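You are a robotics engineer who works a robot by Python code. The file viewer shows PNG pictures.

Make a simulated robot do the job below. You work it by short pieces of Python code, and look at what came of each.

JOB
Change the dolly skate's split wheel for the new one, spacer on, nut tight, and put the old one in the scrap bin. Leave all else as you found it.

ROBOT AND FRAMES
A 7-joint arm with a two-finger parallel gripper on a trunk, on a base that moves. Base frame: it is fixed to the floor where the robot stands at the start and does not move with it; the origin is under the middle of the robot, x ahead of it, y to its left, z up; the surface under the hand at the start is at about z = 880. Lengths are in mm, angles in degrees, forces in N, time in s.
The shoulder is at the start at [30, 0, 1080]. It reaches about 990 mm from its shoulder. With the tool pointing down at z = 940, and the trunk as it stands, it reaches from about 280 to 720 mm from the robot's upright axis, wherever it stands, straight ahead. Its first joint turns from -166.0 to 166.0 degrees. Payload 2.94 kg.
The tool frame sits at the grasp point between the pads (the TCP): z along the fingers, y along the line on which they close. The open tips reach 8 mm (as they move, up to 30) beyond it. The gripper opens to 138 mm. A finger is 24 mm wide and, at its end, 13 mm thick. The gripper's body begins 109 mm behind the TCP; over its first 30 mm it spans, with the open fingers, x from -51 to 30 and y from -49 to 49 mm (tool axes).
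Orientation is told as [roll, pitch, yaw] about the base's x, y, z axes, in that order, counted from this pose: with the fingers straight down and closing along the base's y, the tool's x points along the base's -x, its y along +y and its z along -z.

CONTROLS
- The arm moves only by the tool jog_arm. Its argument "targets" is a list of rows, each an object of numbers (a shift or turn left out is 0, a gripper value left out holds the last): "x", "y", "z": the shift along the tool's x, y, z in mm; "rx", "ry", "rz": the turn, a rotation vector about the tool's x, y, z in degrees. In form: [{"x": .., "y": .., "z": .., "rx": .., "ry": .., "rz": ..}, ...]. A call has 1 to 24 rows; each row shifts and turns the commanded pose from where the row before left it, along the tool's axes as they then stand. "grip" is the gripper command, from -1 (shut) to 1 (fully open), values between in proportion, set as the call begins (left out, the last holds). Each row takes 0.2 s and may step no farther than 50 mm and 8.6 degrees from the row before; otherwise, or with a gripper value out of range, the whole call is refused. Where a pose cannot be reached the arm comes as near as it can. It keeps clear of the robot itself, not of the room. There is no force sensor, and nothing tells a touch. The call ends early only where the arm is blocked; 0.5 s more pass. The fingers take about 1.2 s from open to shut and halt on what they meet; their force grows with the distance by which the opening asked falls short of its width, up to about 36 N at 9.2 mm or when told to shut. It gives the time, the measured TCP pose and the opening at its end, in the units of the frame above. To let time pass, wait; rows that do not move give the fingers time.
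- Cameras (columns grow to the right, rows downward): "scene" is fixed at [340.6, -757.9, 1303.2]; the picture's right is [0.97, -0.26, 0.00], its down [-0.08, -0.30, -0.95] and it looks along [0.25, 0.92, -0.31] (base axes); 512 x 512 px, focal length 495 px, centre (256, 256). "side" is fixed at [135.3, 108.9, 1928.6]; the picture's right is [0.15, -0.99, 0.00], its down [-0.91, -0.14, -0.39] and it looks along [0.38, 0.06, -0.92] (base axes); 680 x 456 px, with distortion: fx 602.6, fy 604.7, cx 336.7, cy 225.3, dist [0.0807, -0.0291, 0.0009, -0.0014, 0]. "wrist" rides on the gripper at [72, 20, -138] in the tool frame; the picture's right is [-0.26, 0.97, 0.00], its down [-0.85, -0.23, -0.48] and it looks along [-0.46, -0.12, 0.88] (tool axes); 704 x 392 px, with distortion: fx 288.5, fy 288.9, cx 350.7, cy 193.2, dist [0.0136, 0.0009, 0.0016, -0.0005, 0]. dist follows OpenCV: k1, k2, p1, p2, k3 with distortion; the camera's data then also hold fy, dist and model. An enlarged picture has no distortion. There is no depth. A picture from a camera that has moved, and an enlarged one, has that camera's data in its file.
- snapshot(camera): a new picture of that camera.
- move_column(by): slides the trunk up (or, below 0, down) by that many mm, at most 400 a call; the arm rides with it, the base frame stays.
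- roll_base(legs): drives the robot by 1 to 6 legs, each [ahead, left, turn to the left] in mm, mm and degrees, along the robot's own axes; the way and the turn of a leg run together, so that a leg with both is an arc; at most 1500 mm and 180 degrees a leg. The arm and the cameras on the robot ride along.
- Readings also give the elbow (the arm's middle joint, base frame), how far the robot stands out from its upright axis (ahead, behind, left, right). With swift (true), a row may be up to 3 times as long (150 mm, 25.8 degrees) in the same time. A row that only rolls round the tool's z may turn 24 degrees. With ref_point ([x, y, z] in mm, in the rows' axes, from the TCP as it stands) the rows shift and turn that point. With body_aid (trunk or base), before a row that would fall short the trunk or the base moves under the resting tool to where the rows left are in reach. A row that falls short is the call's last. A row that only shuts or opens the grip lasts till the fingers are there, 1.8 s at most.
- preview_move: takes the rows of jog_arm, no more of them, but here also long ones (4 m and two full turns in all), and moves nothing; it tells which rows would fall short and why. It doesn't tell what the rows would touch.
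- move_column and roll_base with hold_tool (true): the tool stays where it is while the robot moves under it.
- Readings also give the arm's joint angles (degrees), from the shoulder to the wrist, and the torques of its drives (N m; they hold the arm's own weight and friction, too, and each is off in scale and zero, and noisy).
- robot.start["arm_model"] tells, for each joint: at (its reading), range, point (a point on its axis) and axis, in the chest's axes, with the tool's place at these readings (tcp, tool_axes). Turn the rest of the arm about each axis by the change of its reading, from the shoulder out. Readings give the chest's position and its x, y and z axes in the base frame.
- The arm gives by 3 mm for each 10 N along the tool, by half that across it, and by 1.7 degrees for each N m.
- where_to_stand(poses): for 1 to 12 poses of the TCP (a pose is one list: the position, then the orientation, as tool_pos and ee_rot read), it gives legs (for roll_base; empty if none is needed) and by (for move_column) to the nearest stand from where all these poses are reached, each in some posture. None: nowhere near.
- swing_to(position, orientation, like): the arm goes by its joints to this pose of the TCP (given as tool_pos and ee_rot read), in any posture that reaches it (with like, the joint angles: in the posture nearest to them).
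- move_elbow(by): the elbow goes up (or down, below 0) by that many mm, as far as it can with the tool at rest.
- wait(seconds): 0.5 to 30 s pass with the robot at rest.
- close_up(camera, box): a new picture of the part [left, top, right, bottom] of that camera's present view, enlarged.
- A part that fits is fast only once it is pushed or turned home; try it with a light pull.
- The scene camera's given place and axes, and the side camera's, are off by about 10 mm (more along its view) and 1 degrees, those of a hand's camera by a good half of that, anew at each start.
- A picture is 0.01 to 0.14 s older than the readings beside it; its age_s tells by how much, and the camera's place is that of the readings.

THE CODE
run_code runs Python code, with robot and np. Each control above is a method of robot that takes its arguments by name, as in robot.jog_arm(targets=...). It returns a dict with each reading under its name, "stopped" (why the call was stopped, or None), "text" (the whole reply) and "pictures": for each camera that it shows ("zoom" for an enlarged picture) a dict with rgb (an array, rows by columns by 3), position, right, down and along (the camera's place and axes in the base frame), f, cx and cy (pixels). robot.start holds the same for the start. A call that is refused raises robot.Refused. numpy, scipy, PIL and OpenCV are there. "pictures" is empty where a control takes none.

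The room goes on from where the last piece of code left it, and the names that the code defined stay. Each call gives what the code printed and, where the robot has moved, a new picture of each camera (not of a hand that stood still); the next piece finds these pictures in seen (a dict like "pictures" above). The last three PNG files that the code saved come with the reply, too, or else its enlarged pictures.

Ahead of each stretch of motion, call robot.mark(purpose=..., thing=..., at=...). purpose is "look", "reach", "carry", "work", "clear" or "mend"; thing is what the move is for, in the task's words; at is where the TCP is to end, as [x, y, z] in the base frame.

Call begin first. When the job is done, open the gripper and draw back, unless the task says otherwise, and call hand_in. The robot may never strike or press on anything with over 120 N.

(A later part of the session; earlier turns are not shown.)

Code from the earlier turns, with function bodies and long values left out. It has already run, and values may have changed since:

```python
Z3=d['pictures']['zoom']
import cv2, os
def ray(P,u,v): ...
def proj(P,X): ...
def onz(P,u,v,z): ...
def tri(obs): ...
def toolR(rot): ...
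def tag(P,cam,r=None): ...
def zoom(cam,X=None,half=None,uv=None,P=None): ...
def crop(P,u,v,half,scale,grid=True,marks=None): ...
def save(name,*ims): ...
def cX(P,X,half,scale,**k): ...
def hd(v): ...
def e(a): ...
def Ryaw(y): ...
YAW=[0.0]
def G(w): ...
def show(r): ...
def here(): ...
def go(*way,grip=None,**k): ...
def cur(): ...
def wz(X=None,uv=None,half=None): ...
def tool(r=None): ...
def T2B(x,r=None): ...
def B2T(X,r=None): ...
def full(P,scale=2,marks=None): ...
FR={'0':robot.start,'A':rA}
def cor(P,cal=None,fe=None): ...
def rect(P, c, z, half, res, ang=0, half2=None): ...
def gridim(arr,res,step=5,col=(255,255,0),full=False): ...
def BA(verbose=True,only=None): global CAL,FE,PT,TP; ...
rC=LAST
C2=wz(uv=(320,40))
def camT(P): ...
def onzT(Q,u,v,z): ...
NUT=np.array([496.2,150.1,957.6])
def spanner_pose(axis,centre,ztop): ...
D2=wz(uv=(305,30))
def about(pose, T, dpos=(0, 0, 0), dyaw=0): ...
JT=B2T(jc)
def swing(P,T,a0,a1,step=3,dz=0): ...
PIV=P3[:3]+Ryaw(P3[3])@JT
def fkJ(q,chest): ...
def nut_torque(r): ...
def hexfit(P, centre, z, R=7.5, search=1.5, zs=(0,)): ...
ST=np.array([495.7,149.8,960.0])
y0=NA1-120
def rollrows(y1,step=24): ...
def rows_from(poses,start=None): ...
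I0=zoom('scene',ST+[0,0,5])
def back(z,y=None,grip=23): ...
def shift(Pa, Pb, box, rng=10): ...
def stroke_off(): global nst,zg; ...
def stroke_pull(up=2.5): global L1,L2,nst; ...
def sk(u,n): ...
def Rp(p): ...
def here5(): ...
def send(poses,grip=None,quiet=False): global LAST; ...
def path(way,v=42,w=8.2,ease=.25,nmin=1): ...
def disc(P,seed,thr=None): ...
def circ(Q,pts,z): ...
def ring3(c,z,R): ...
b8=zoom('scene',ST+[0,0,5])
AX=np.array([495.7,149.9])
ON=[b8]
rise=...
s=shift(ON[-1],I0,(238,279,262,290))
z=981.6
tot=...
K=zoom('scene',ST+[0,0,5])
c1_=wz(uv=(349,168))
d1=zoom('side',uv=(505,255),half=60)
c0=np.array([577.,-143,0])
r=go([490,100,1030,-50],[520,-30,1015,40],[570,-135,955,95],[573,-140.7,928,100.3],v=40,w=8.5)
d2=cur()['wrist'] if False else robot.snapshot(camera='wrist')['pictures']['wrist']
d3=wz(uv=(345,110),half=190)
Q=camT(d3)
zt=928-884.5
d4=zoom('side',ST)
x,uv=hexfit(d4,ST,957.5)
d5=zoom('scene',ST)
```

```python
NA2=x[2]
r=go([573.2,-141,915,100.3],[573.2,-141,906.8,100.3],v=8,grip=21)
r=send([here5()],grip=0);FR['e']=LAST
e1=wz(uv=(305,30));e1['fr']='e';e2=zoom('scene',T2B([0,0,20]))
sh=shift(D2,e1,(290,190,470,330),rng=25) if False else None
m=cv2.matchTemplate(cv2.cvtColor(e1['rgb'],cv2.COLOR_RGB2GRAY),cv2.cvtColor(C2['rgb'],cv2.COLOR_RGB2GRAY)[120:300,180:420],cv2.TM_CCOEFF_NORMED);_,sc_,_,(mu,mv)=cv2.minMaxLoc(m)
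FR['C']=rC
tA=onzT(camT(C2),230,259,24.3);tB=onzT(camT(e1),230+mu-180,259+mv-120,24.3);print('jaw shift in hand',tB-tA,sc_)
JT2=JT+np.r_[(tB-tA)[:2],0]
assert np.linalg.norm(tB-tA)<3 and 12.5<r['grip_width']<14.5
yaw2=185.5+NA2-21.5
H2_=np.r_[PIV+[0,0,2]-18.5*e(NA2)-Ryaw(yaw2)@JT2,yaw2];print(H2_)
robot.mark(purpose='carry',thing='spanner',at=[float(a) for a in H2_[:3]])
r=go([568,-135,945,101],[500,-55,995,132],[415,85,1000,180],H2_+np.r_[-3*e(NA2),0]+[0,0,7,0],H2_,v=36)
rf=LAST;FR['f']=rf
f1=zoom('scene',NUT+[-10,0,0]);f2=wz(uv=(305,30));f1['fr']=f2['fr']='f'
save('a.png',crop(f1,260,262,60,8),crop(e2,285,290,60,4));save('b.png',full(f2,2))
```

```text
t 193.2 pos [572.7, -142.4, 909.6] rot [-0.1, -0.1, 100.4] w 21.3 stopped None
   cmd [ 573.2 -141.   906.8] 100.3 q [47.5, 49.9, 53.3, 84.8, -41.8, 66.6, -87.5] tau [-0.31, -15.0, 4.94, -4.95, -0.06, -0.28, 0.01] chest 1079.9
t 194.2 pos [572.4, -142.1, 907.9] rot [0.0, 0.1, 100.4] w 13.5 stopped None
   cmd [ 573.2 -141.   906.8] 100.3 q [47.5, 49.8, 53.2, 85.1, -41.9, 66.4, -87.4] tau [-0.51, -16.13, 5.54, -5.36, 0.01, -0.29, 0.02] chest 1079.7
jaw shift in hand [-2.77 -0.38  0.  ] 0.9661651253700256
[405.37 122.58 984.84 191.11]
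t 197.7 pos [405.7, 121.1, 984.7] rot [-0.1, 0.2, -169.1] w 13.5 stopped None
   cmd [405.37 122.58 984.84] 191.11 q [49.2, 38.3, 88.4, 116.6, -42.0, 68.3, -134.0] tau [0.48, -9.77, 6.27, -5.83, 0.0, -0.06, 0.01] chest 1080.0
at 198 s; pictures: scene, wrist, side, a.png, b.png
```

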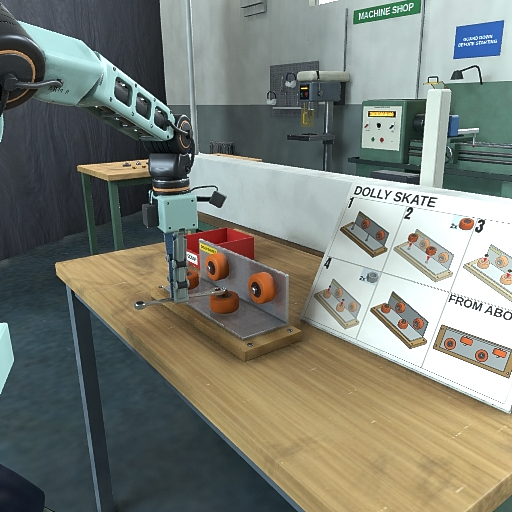

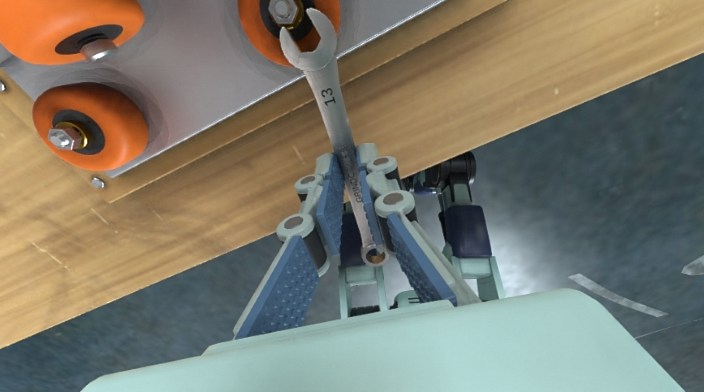

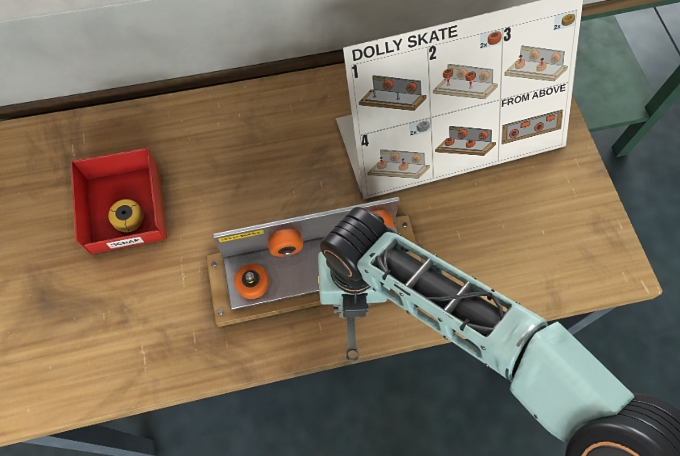

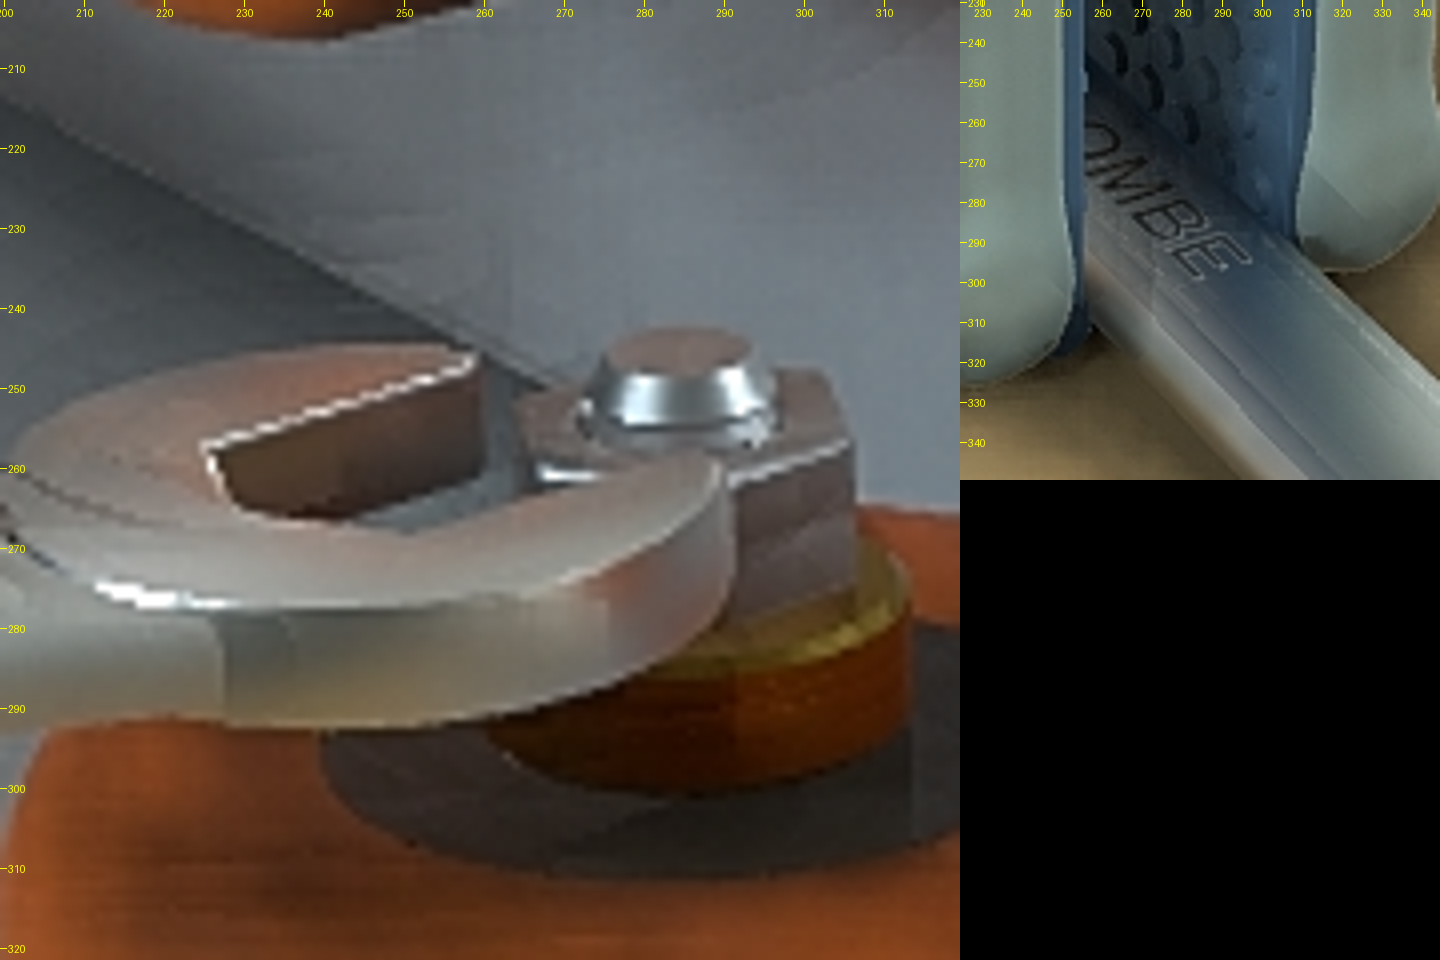

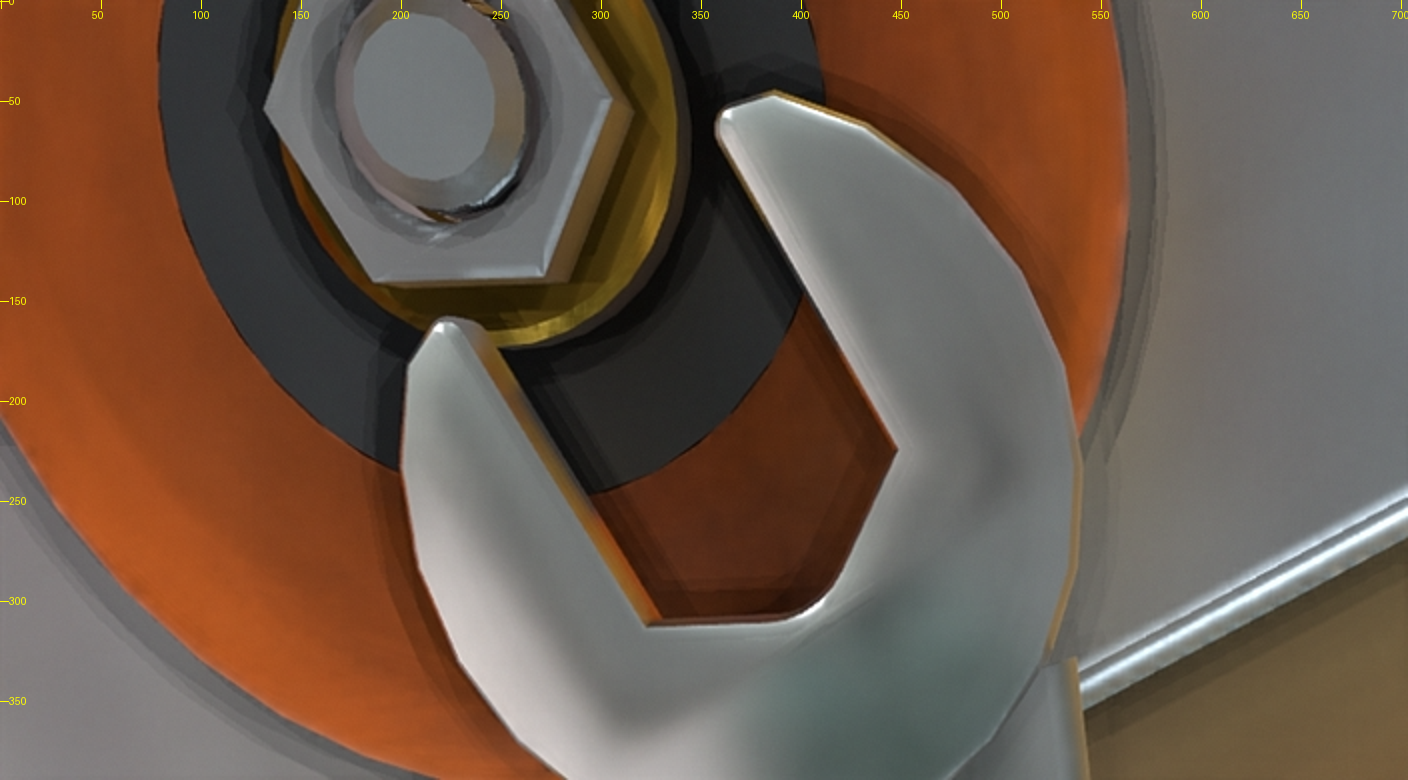

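```python
Q=cor(f2)
tj,r1=tri([(Q,322.5,313.5),(cor(f1),225,257)]);tn,r2=tri([(Q,212,46),(cor(f1),285,245.3)]);print(tj,tn,r1,r2)
zj=tj[2];zn=tn[2]-2.6
t1,t2,j1,j2=[onz(Q,u,v,zj) for u,v in ((322.5,313.5),(448.5,224),(228,161),(358,65))]
v0,v1,v2,v3=[onz(Q,u,v,zn) for u,v in ((131.5,53),(186,141.5),(273,138.5),(305.5,48.5))]
ax=(hd(j1-t1)+hd(j2-t2))/2;jc=(t1+t2)/2+3.8*e(ax);d=(v0+v3)/2-jc
da,dl=d@e(ax),(((v1+v3)/2)-jc)@e(ax+90);print('axis',ax,'nut',hd(v3-v0)+120,hd(v2-v1)+120,'along',da,'left',dl,'dz',zn-zj)
JT2=B2T(jc);print(JT2)
robot.mark(purpose='work',thing='spanner onto nut',at=[float(a) for a in about(here(),JT2,da*e(NA2)+dl*e(NA2+90))[:3]])
P1=about(here(),JT2,(da-14.3)*e(NA2)+0.85*dl*e(NA2+90)+[0,0,zn-zj+.4])
r=go(P1,v=2)
rg=LAST;FR['g']=rg
g1=zoom('scene',NUT+[-10,0,0]);g2=wz(uv=(305,30));g1['fr']=g2['fr']='g'
save('a.png',crop(g1,260,262,60,8));save('b.png',full(g2,2))
```

```text
[474.61 142.9  961.3 ] [495.41 149.08 960.62] [np.float64(0.24823638193174577), np.float64(0.24823638193182526)] [np.float64(0.34223562221953313), np.float64(0.34223562221965304)]
axis 26.747453601206896 nut 27.00932697165159 27.448202584926918 along 17.308574622043956 left 3.06157382497799 dz -3.285093856599474
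[77.01 -2.97 23.67]
t 198.7 pos [407.3, 123.9, 981.7] rot [-0.1, 0.2, -169.1] w 13.5 stopped None
   cmd [406.86 126.27 981.95] 191.11 q [48.2, 38.5, 87.6, 116.5, -42.3, 68.0, -133.5] tau [-0.03, -9.96, 6.04, -5.93, -0.02, -0.05, -0.02] chest 1080.0
at 199 s; pictures: scene, wrist, side, a.png, b.png
```

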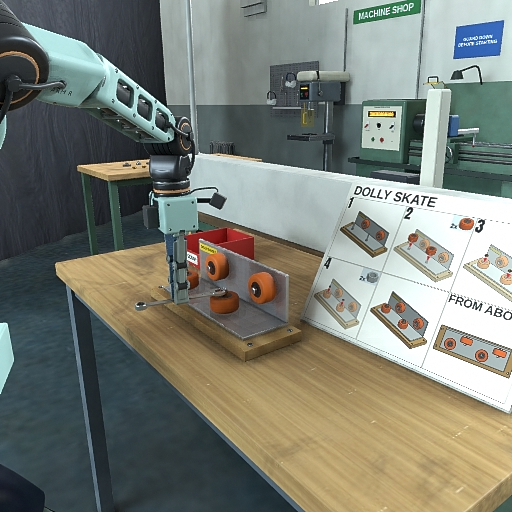

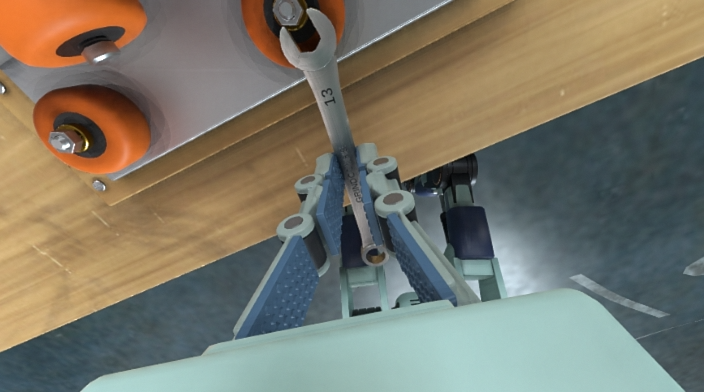

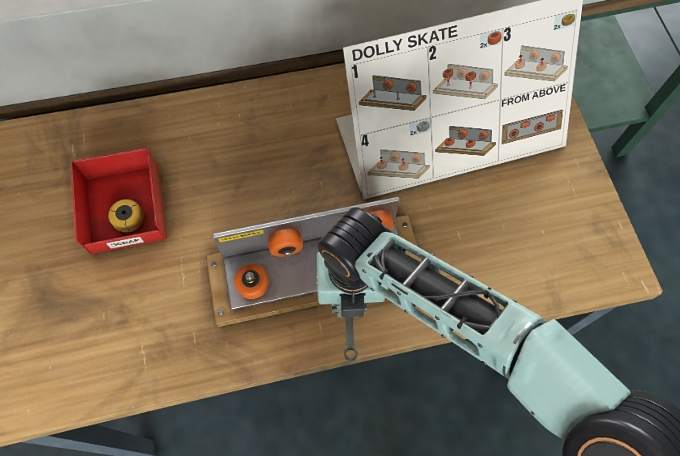

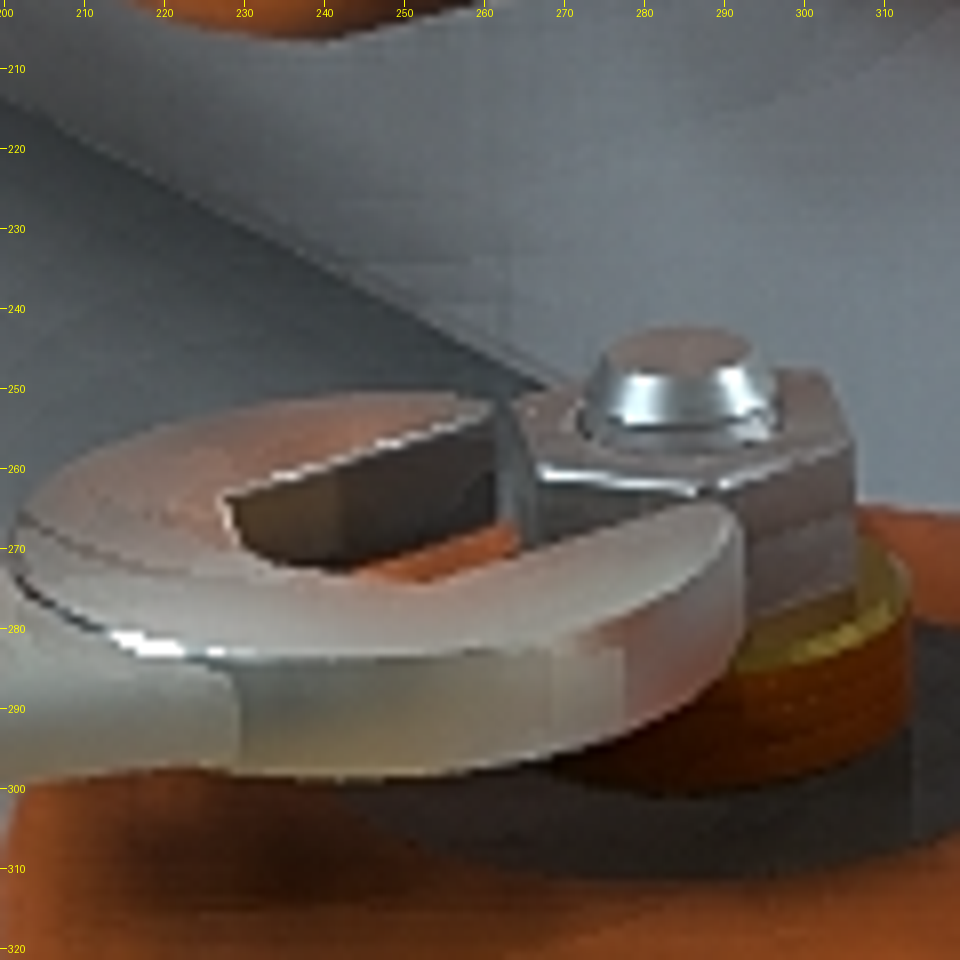

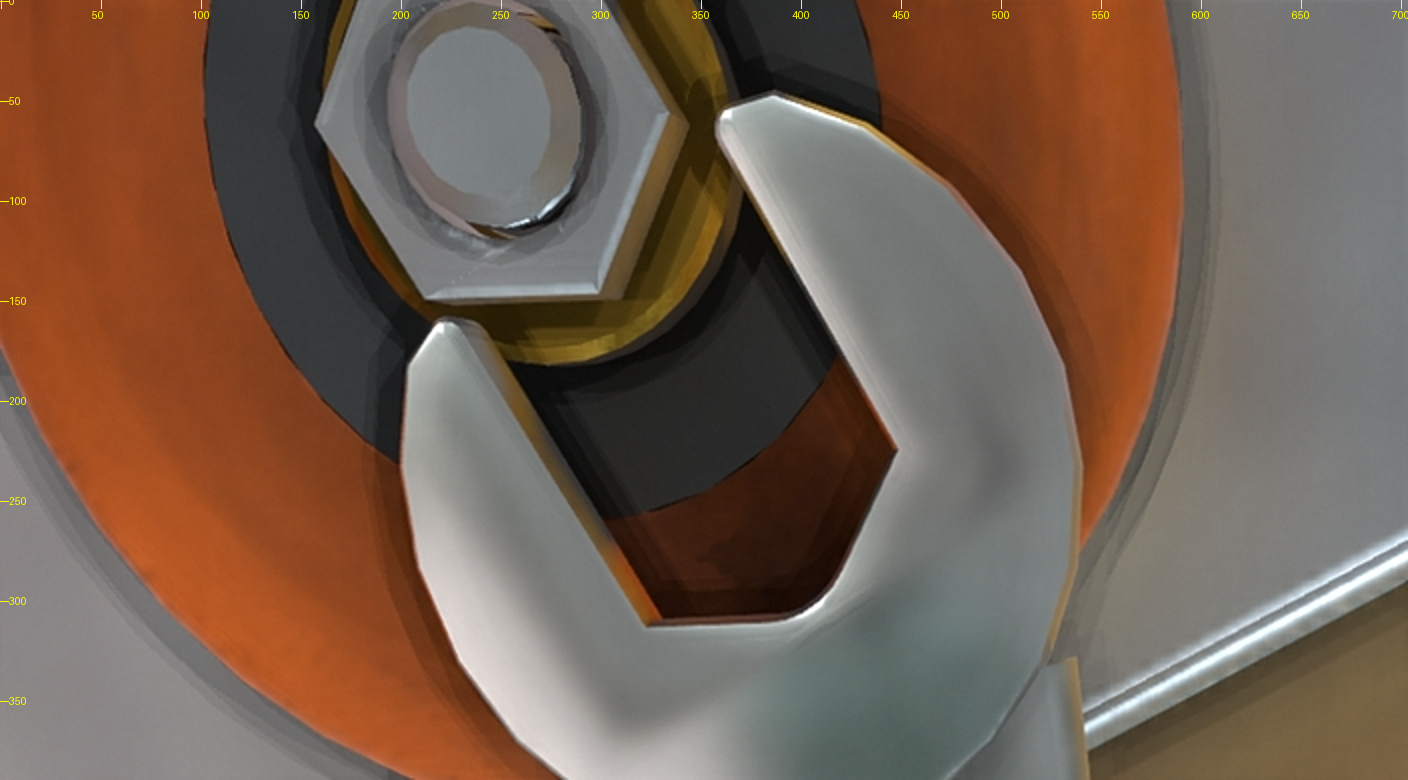

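```python
Q=cor(g2)
tj,r1=tri([(Q,322.5,313.5),(cor(g1),227.3,263.2)]);tn,r2=tri([(Q,239,55),(cor(g1),285,245.3)]);print(tj,tn,r1,r2)
zj=tj[2];zn=tn[2]-2.6
t1,t2,j1,j2=[onz(Q,u,v,zj) for u,v in ((322.5,313.5),(448.5,224),(228,161),(358,65))]
v0,v1,v2,v3=[onz(Q,u,v,zn) for u,v in ((156.5,61.5),(211.5,149.5),(301,146.5),(335.5,56))]
ax=(hd(j1-t1)+hd(j2-t2))/2;jc=(t1+t2)/2+3.8*e(ax);d=(v0+v3)/2-jc
da,dl=d@e(ax),(((v1+v3)/2)-jc)@e(ax+90);print('axis',ax,'along',da,'left',dl,'dz',zn-zj)
dz=zn-zj+.5
Pa=about(here(),JT2,0.3*e(NA2)+dl*e(NA2+90)+[0,0,dz]);Pb=about(here(),JT2,2.5*e(NA2)+dl*e(NA2+90)+[0,0,dz]);Pc=about(here(),JT2,(da+.5)*e(NA2)+dl*e(NA2+90)+[0,0,dz])
r=send([Pa,Pb]+[Pb+(Pc-Pb)*t for t in (.2,.45,.7,.9,1)])
rh=LAST;FR['h']=rh
h1=zoom('scene',NUT+[-10,0,0]);h2=wz(uv=(305,30));h1['fr']=h2['fr']='h'
save('a.png',crop(h1,280,262,60,8));save('b.png',full(h2,2))
```

```text
[476.07 144.73 958.29] [495.83 148.18 960.97] [np.float64(0.2592291407545516), np.float64(0.25922914075467507)] [np.float64(0.22752826730698889), np.float64(0.22752826730683035)]
axis 26.762855124901513 along 15.229478585161951 left 0.9646915544897907 dz 0.07420199669525118
t 200.5 pos [419.2, 131.1, 983.1] rot [0.2, 0.0, -169.1] w 13.5 stopped None
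   cmd [420.42 134.29 982.53] 191.11 q [44.5, 39.4, 85.0, 113.5, -42.8, 69.2, -133.5] tau [-1.12, -9.86, 6.73, -8.38, -0.72, -1.64, -0.26] chest 1079.4
at 201 s; pictures: scene, wrist, side, a.png, b.png
```

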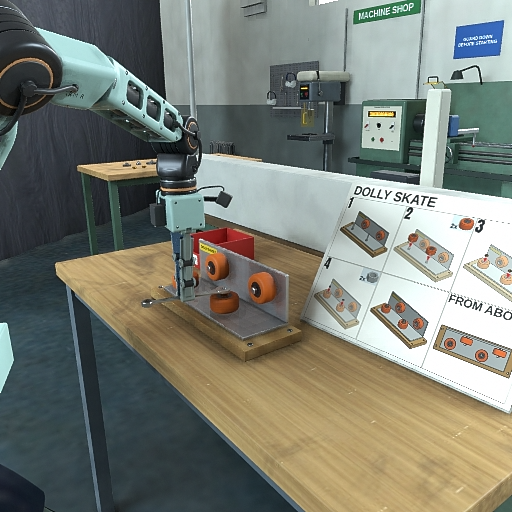

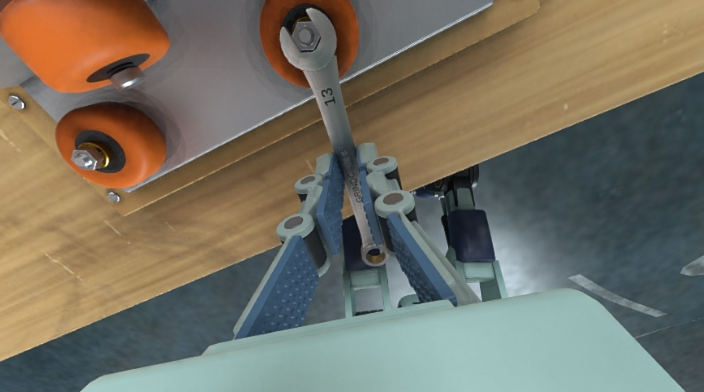

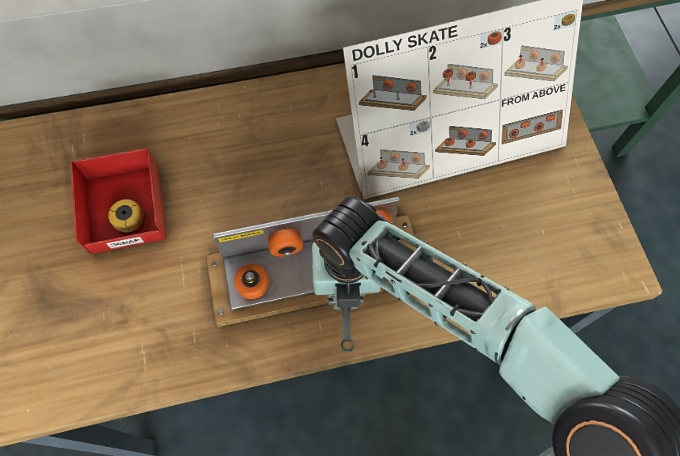

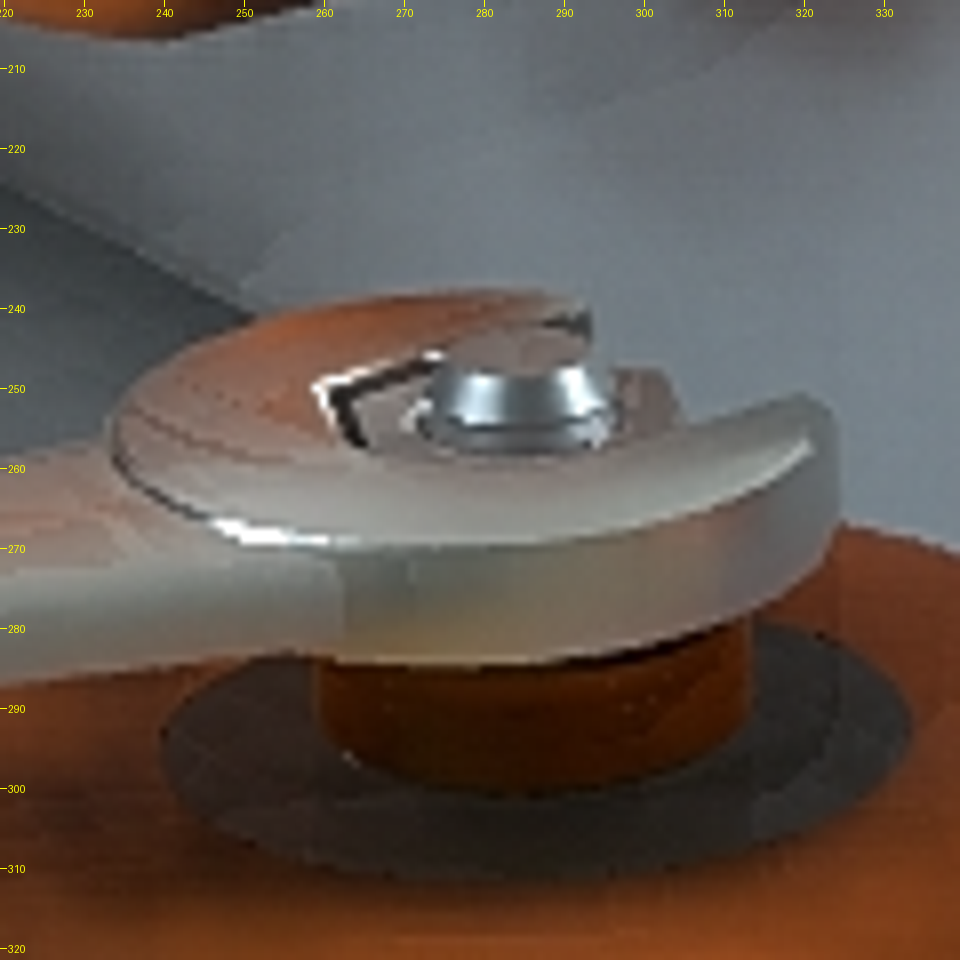

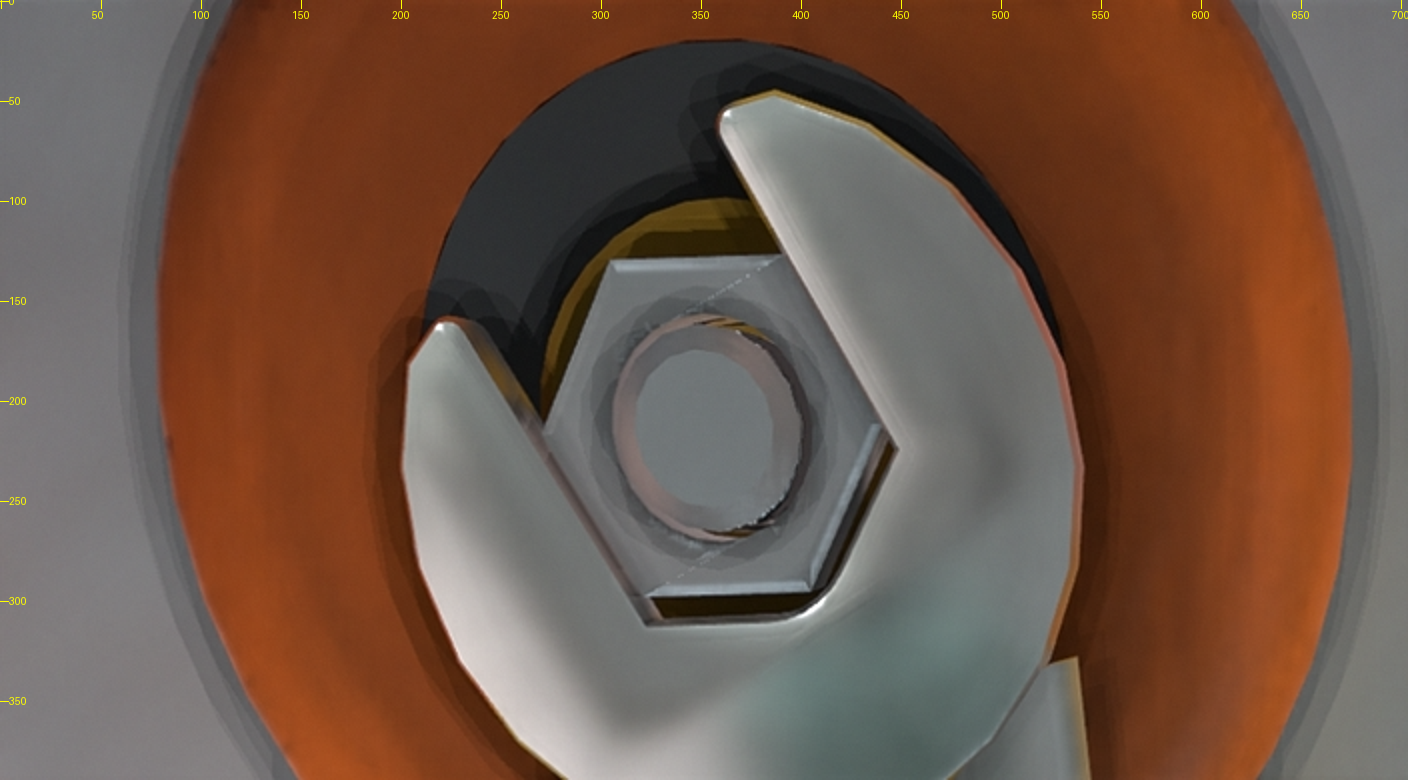

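```python
P4=about(here(),JT2,-0.6*e(NA2)-0.3*e(NA2+90)+[0,0,-.4]);PIV=P4[:3]+Ryaw(P4[3])@JT2;print(PIV)
robot.mark(purpose='work',thing='nut',at=[float(a) for a in about(P4,JT2,dyaw=-25)[:3]])
def nutangle():
    P=wz(uv=(305,30));c=onz(cor(P),354,214,957.5);x,uv=hexfit(P,c,957.5,search=1.5);return P,x,uv
ang=0;TQ=[]
for a in (-10,-15,-20,-24,-28):
    r=send(swing(P4,JT2,ang,a,2.5,1.25));ang=a
    f,tq=nut_torque(r);P,x,uv=nutangle();TQ.append((a,x[2]%60,tq));print('  swing',a,'nut',round(x[2]%60,1),'force',f,'torque',round(tq,2))
    if abs(tq)>2.0 or r['grip_width']>14.6: break
h3=zoom('scene',NUT+[-10,0,0])
save('a.png',crop(h3,280,262,60,8));save('b.png',full(P,2,[(uv,'red')]))
```

```text
[495.02 151.5  958.46]
t 201.7 pos [417.9, 144.6, 982.1] rot [0.1, -0.1, -178.1] w 13.5 stopped None
   cmd [418.08 147.05 982.09] 181.11 q [42.0, 37.3, 82.7, 113.0, -40.6, 67.8, -124.9] tau [-1.87, -9.79, 6.81, -8.22, 0.1, -1.91, 0.29] chest 1079.4
  swing -10 nut 20.8 force [ 3.53  5.35 -0.29] torque -0.68
t 202.4 pos [415.7, 149.1, 982.3] rot [0.2, -0.1, 177.0] w 13.5 stopped None
   cmd [417.99 153.77 982.08] 176.11 q [40.5, 36.3, 81.3, 112.5, -39.5, 67.2, -120.3] tau [-2.47, -10.1, 7.91, -8.98, 0.67, -2.26, 0.4] chest 1079.3
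  swing -15 nut 16.4 force [ 2.61  7.36 -0.4 ] torque -0.98
t 203.1 pos [417.6, 155.7, 982.1] rot [0.3, -0.1, 172.4] w 13.5 stopped None
   cmd [418.48 160.47 982.06] 171.11 q [38.7, 35.4, 79.7, 112.0, -38.5, 66.7, -115.9] tau [-1.52, -10.0, 7.6, -8.36, 0.74, -2.63, 0.54] chest 1079.4
  swing -20 nut 12.0 force [ 3.29  8.41 -0.54] torque -1.21
t 204.0 pos [418.5, 159.6, 982.8] rot [0.5, 0.0, 168.6] w 14.0 stopped None
   cmd [419.29 165.79 982.05] 167.11 q [37.0, 34.7, 78.3, 111.4, -37.8, 66.5, -112.0] tau [-2.26, -10.04, 7.88, -8.48, 1.12, -2.85, 0.75] chest 1079.5
  swing -24 nut 8.4 force [ 2.82  9.62 -0.75] torque -1.51
t 204.7 pos [417.6, 164.8, 982.9] rot [0.7, 0.1, 164.5] w 14.0 stopped None
   cmd [420.47 171.04 982.03] 163.11 q [35.4, 34.0, 76.9, 111.0, -37.2, 66.1, -108.2] tau [-2.98, -10.04, 7.59, -8.49, 1.34, -2.65, 0.71] chest 1079.5
  swing -28 nut 4.8 force [ 1.74  9.54 -0.71] torque -1.47
at 205 s; pictures: scene, wrist, side, a.png, b.png
```

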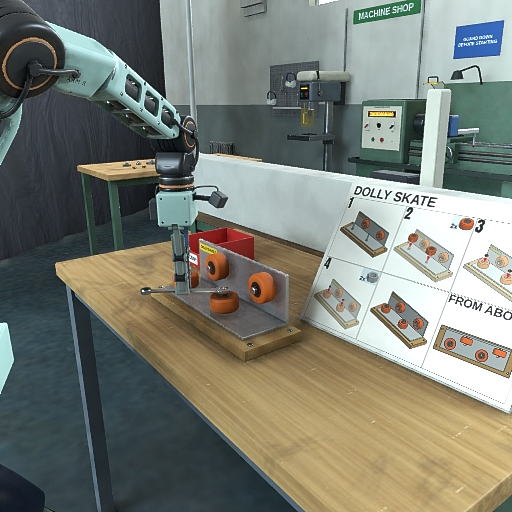

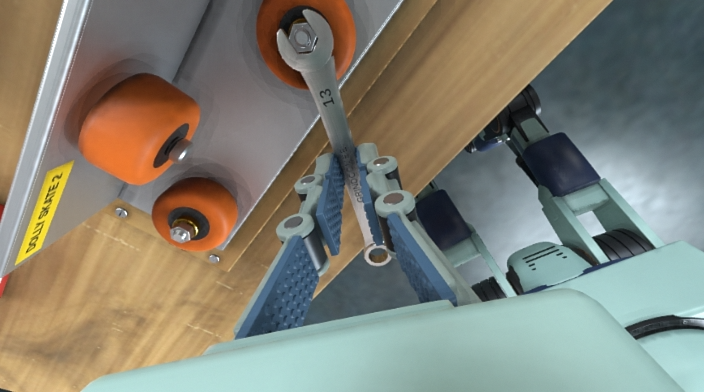

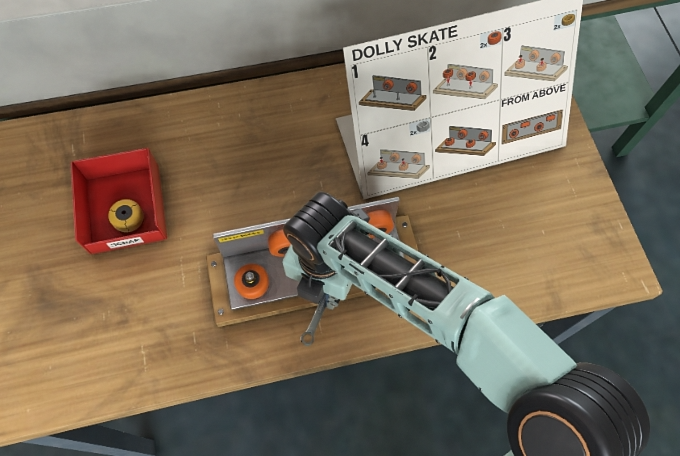

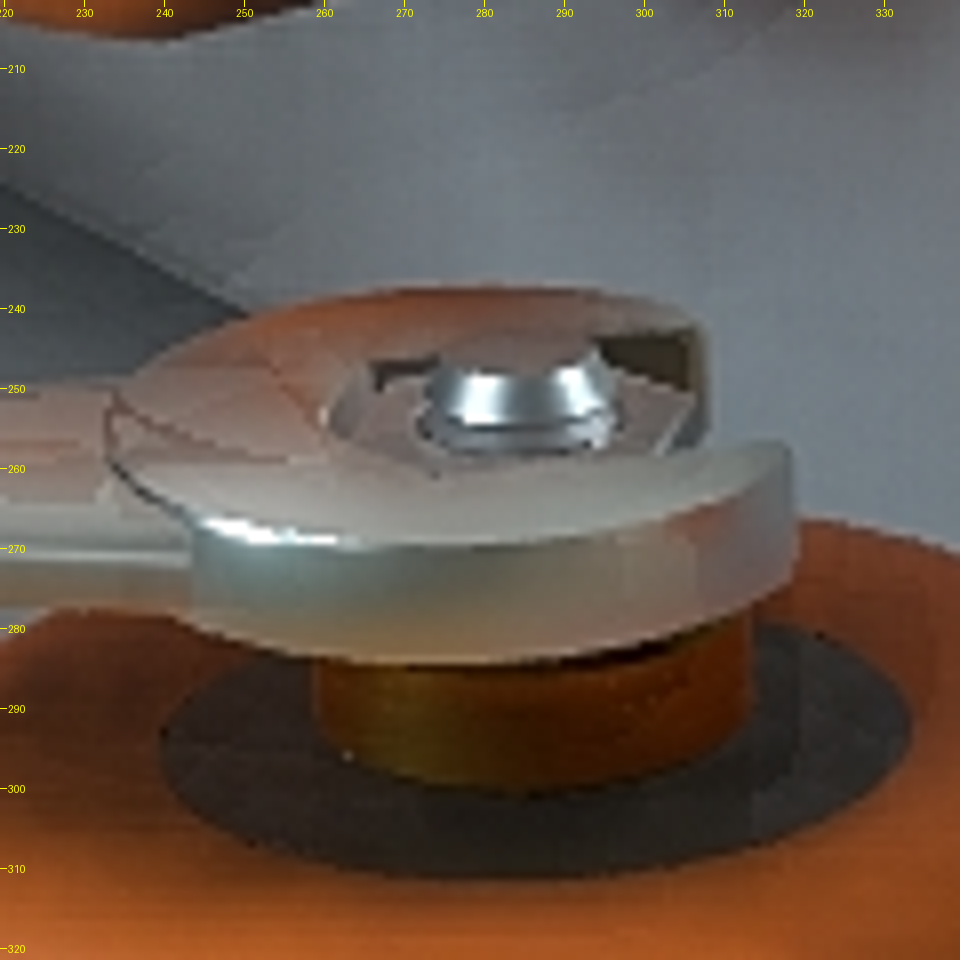

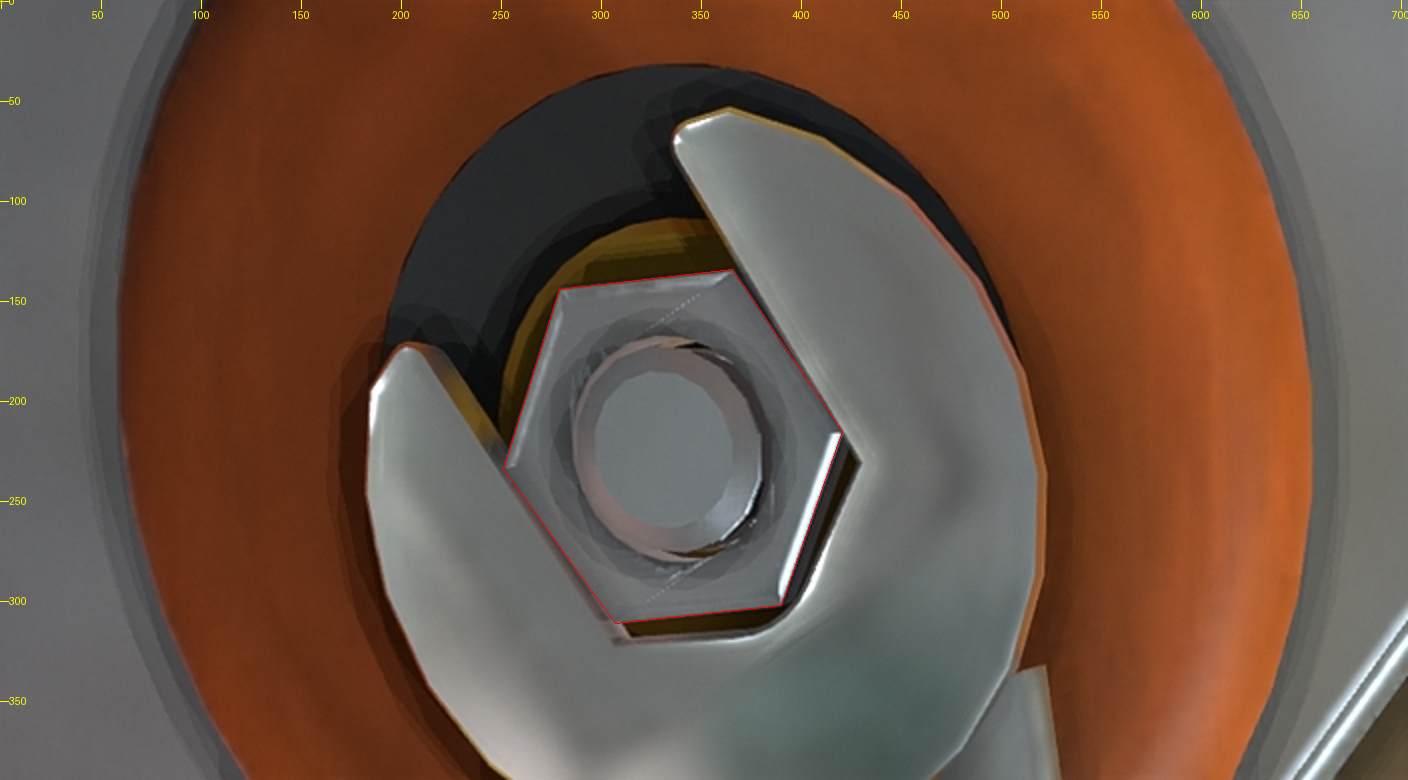

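```python
for a in (-32,-36,-40,-43):
    r=send(swing(P4,JT2,ang,a,2,1.25));ang=a
    f,tq=nut_torque(r);P,x,uv=nutangle();TQ.append((a,x[2]%60,tq));print('  swing',a,'nut',round(x[2]%60,1),'force',f,'torque',round(tq,2))
    if abs(tq)>2.25 or r['grip_width']>15 or abs(tq)<1.2: break
h3=zoom('scene',NUT+[-10,0,0])
save('a.png',crop(h3,280,262,60,8));save('b.png',full(P,2,[(uv,'red')]))
```

```text
t 205.4 pos [420.3, 168.0, 982.6] rot [0.9, 0.4, 161.2] w 14.6 stopped None
   cmd [422.02 176.19 982.02] 159.11 q [33.8, 33.5, 75.5, 110.4, -36.7, 66.0, -104.9] tau [-4.09, -9.22, 8.69, -10.5, 1.78, -3.87, 1.05] chest 1079.5
  swing -32 nut 2.3 force [ 3.14 13.56 -1.05] torque -2.11
t 206.1 pos [420.9, 169.3, 980.5] rot [1.5, 0.2, 157.3] w 16.2 stopped None
   cmd [423.92 181.23 982.  ] 155.11 q [32.2, 33.2, 73.9, 109.7, -36.1, 66.5, -101.4] tau [-6.86, -10.29, 11.76, -12.5, 2.56, -6.44, 1.1] chest 1081.0
  swing -36 nut 11.8 force [ 5.8  22.22 -1.1 ] torque -2.85
at 206 s; pictures: scene, wrist, side, a.png, b.png
```

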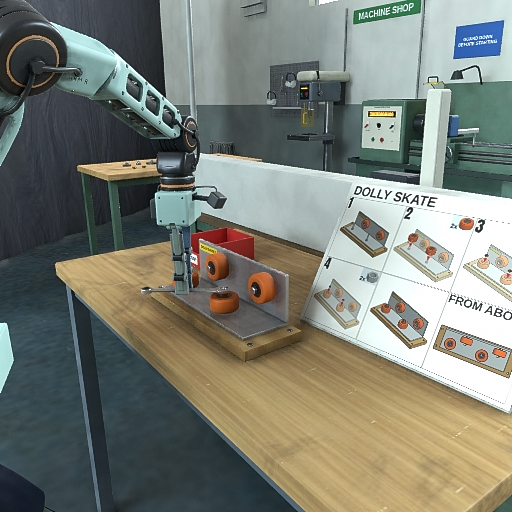

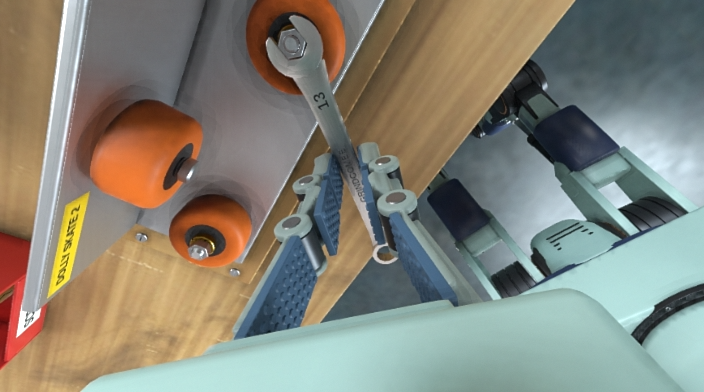

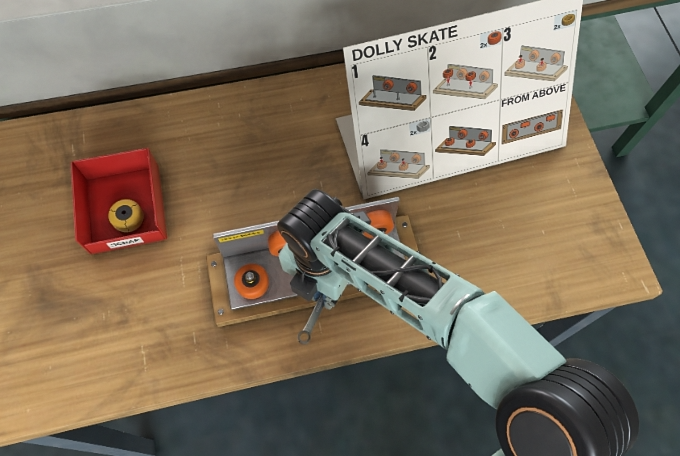

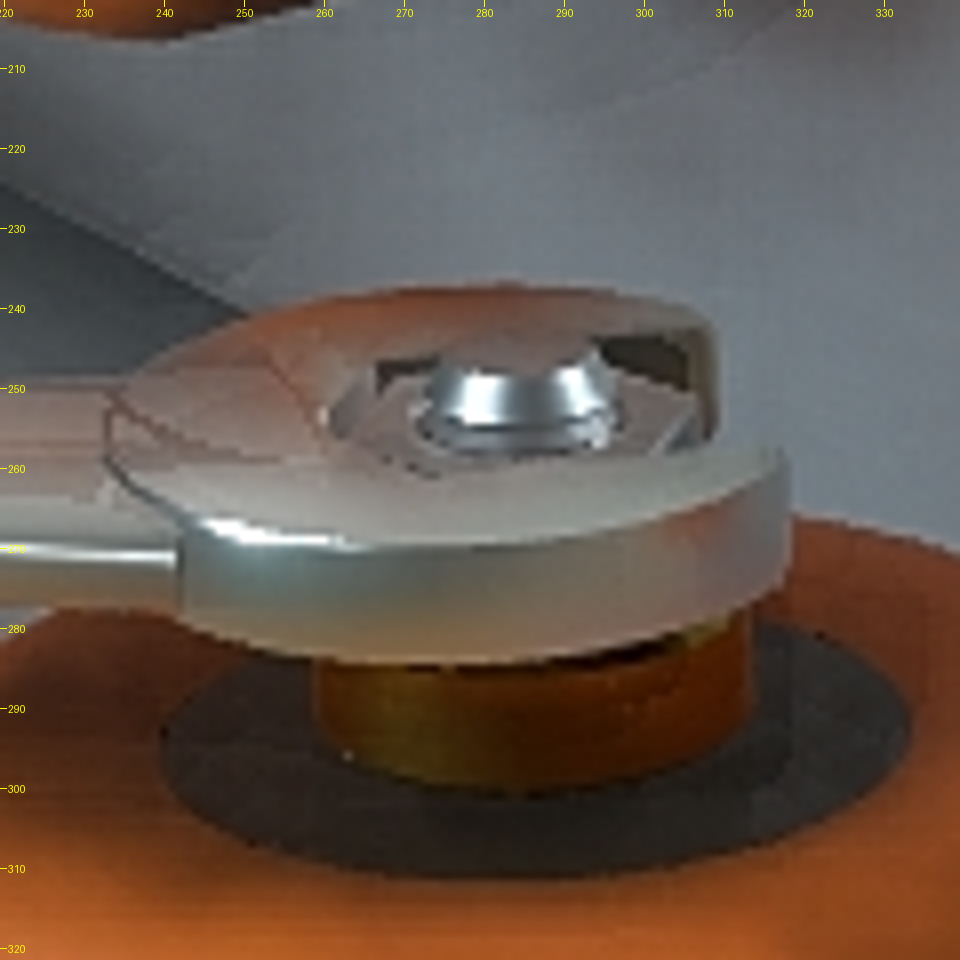

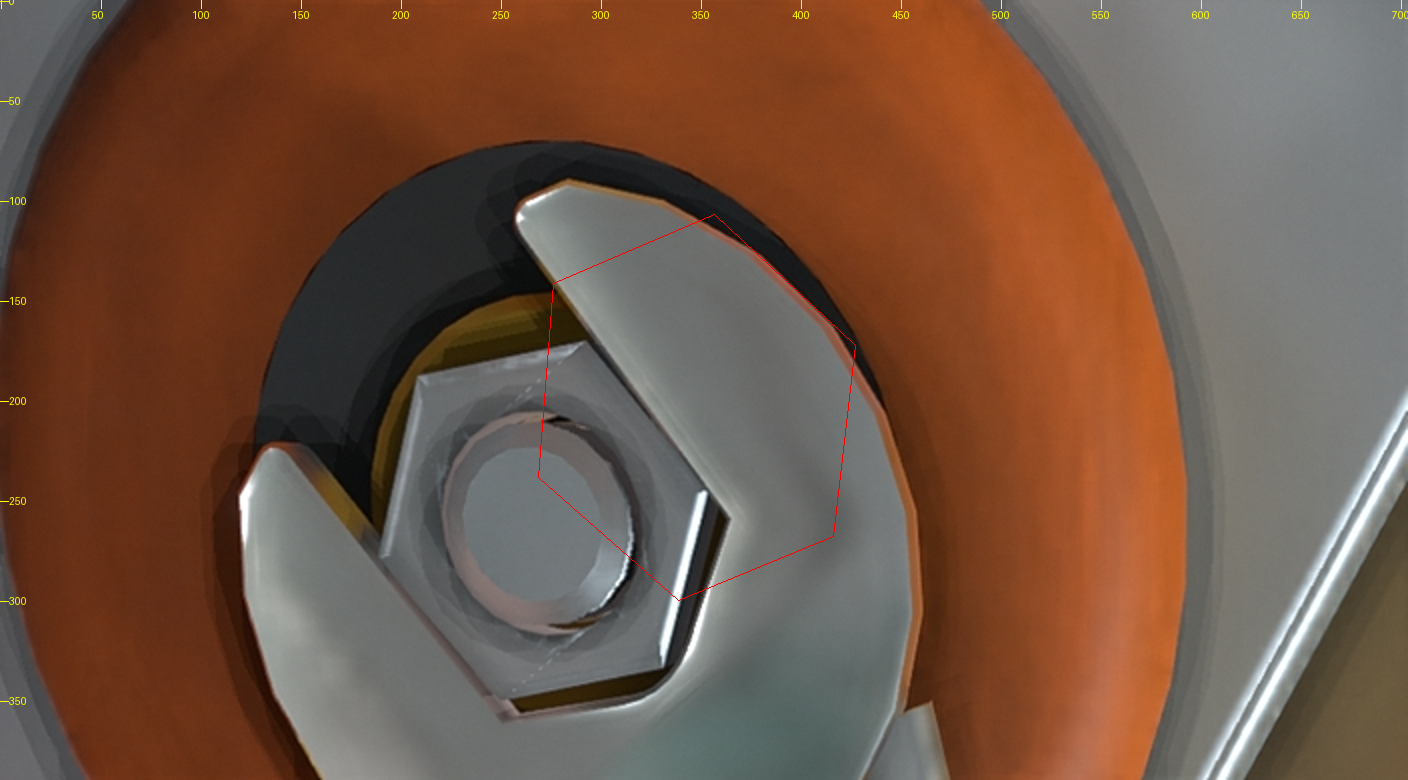

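```python
x,uv=hexfit(P,onz(cor(P),272,260,957.5),957.5);print('nut at full load',x[2]%60)
r=send(swing(P4,JT2,-36,-26,2.5,1.25));print(nut_torque(r))
P=wz(uv=(305,30));x,uv=hexfit(P,onz(cor(P),352,235,957.5),957.5,search=2.5);print('nut',x[2]%60)
save('b.png',full(P,2,[(uv,'red')]))
```

```text
nut at full load 2.6268486521304655
t 207.1 pos [419.0, 165.7, 981.7] rot [0.0, 0.1, 164.7] w 13.8 stopped None
   cmd [419.83 168.43 982.04] 165.11 q [36.1, 33.9, 77.2, 111.3, -36.8, 65.3, -108.8] tau [-0.57, -10.85, 7.12, -7.59, 0.11, -0.76, -0.26] chest 1079.7
(array([0.76, 2.56, 0.26]), np.float64(0.054340925056823586))
nut 2.6252166965567625
at 207 s; pictures: scene, wrist, side, b.png
```

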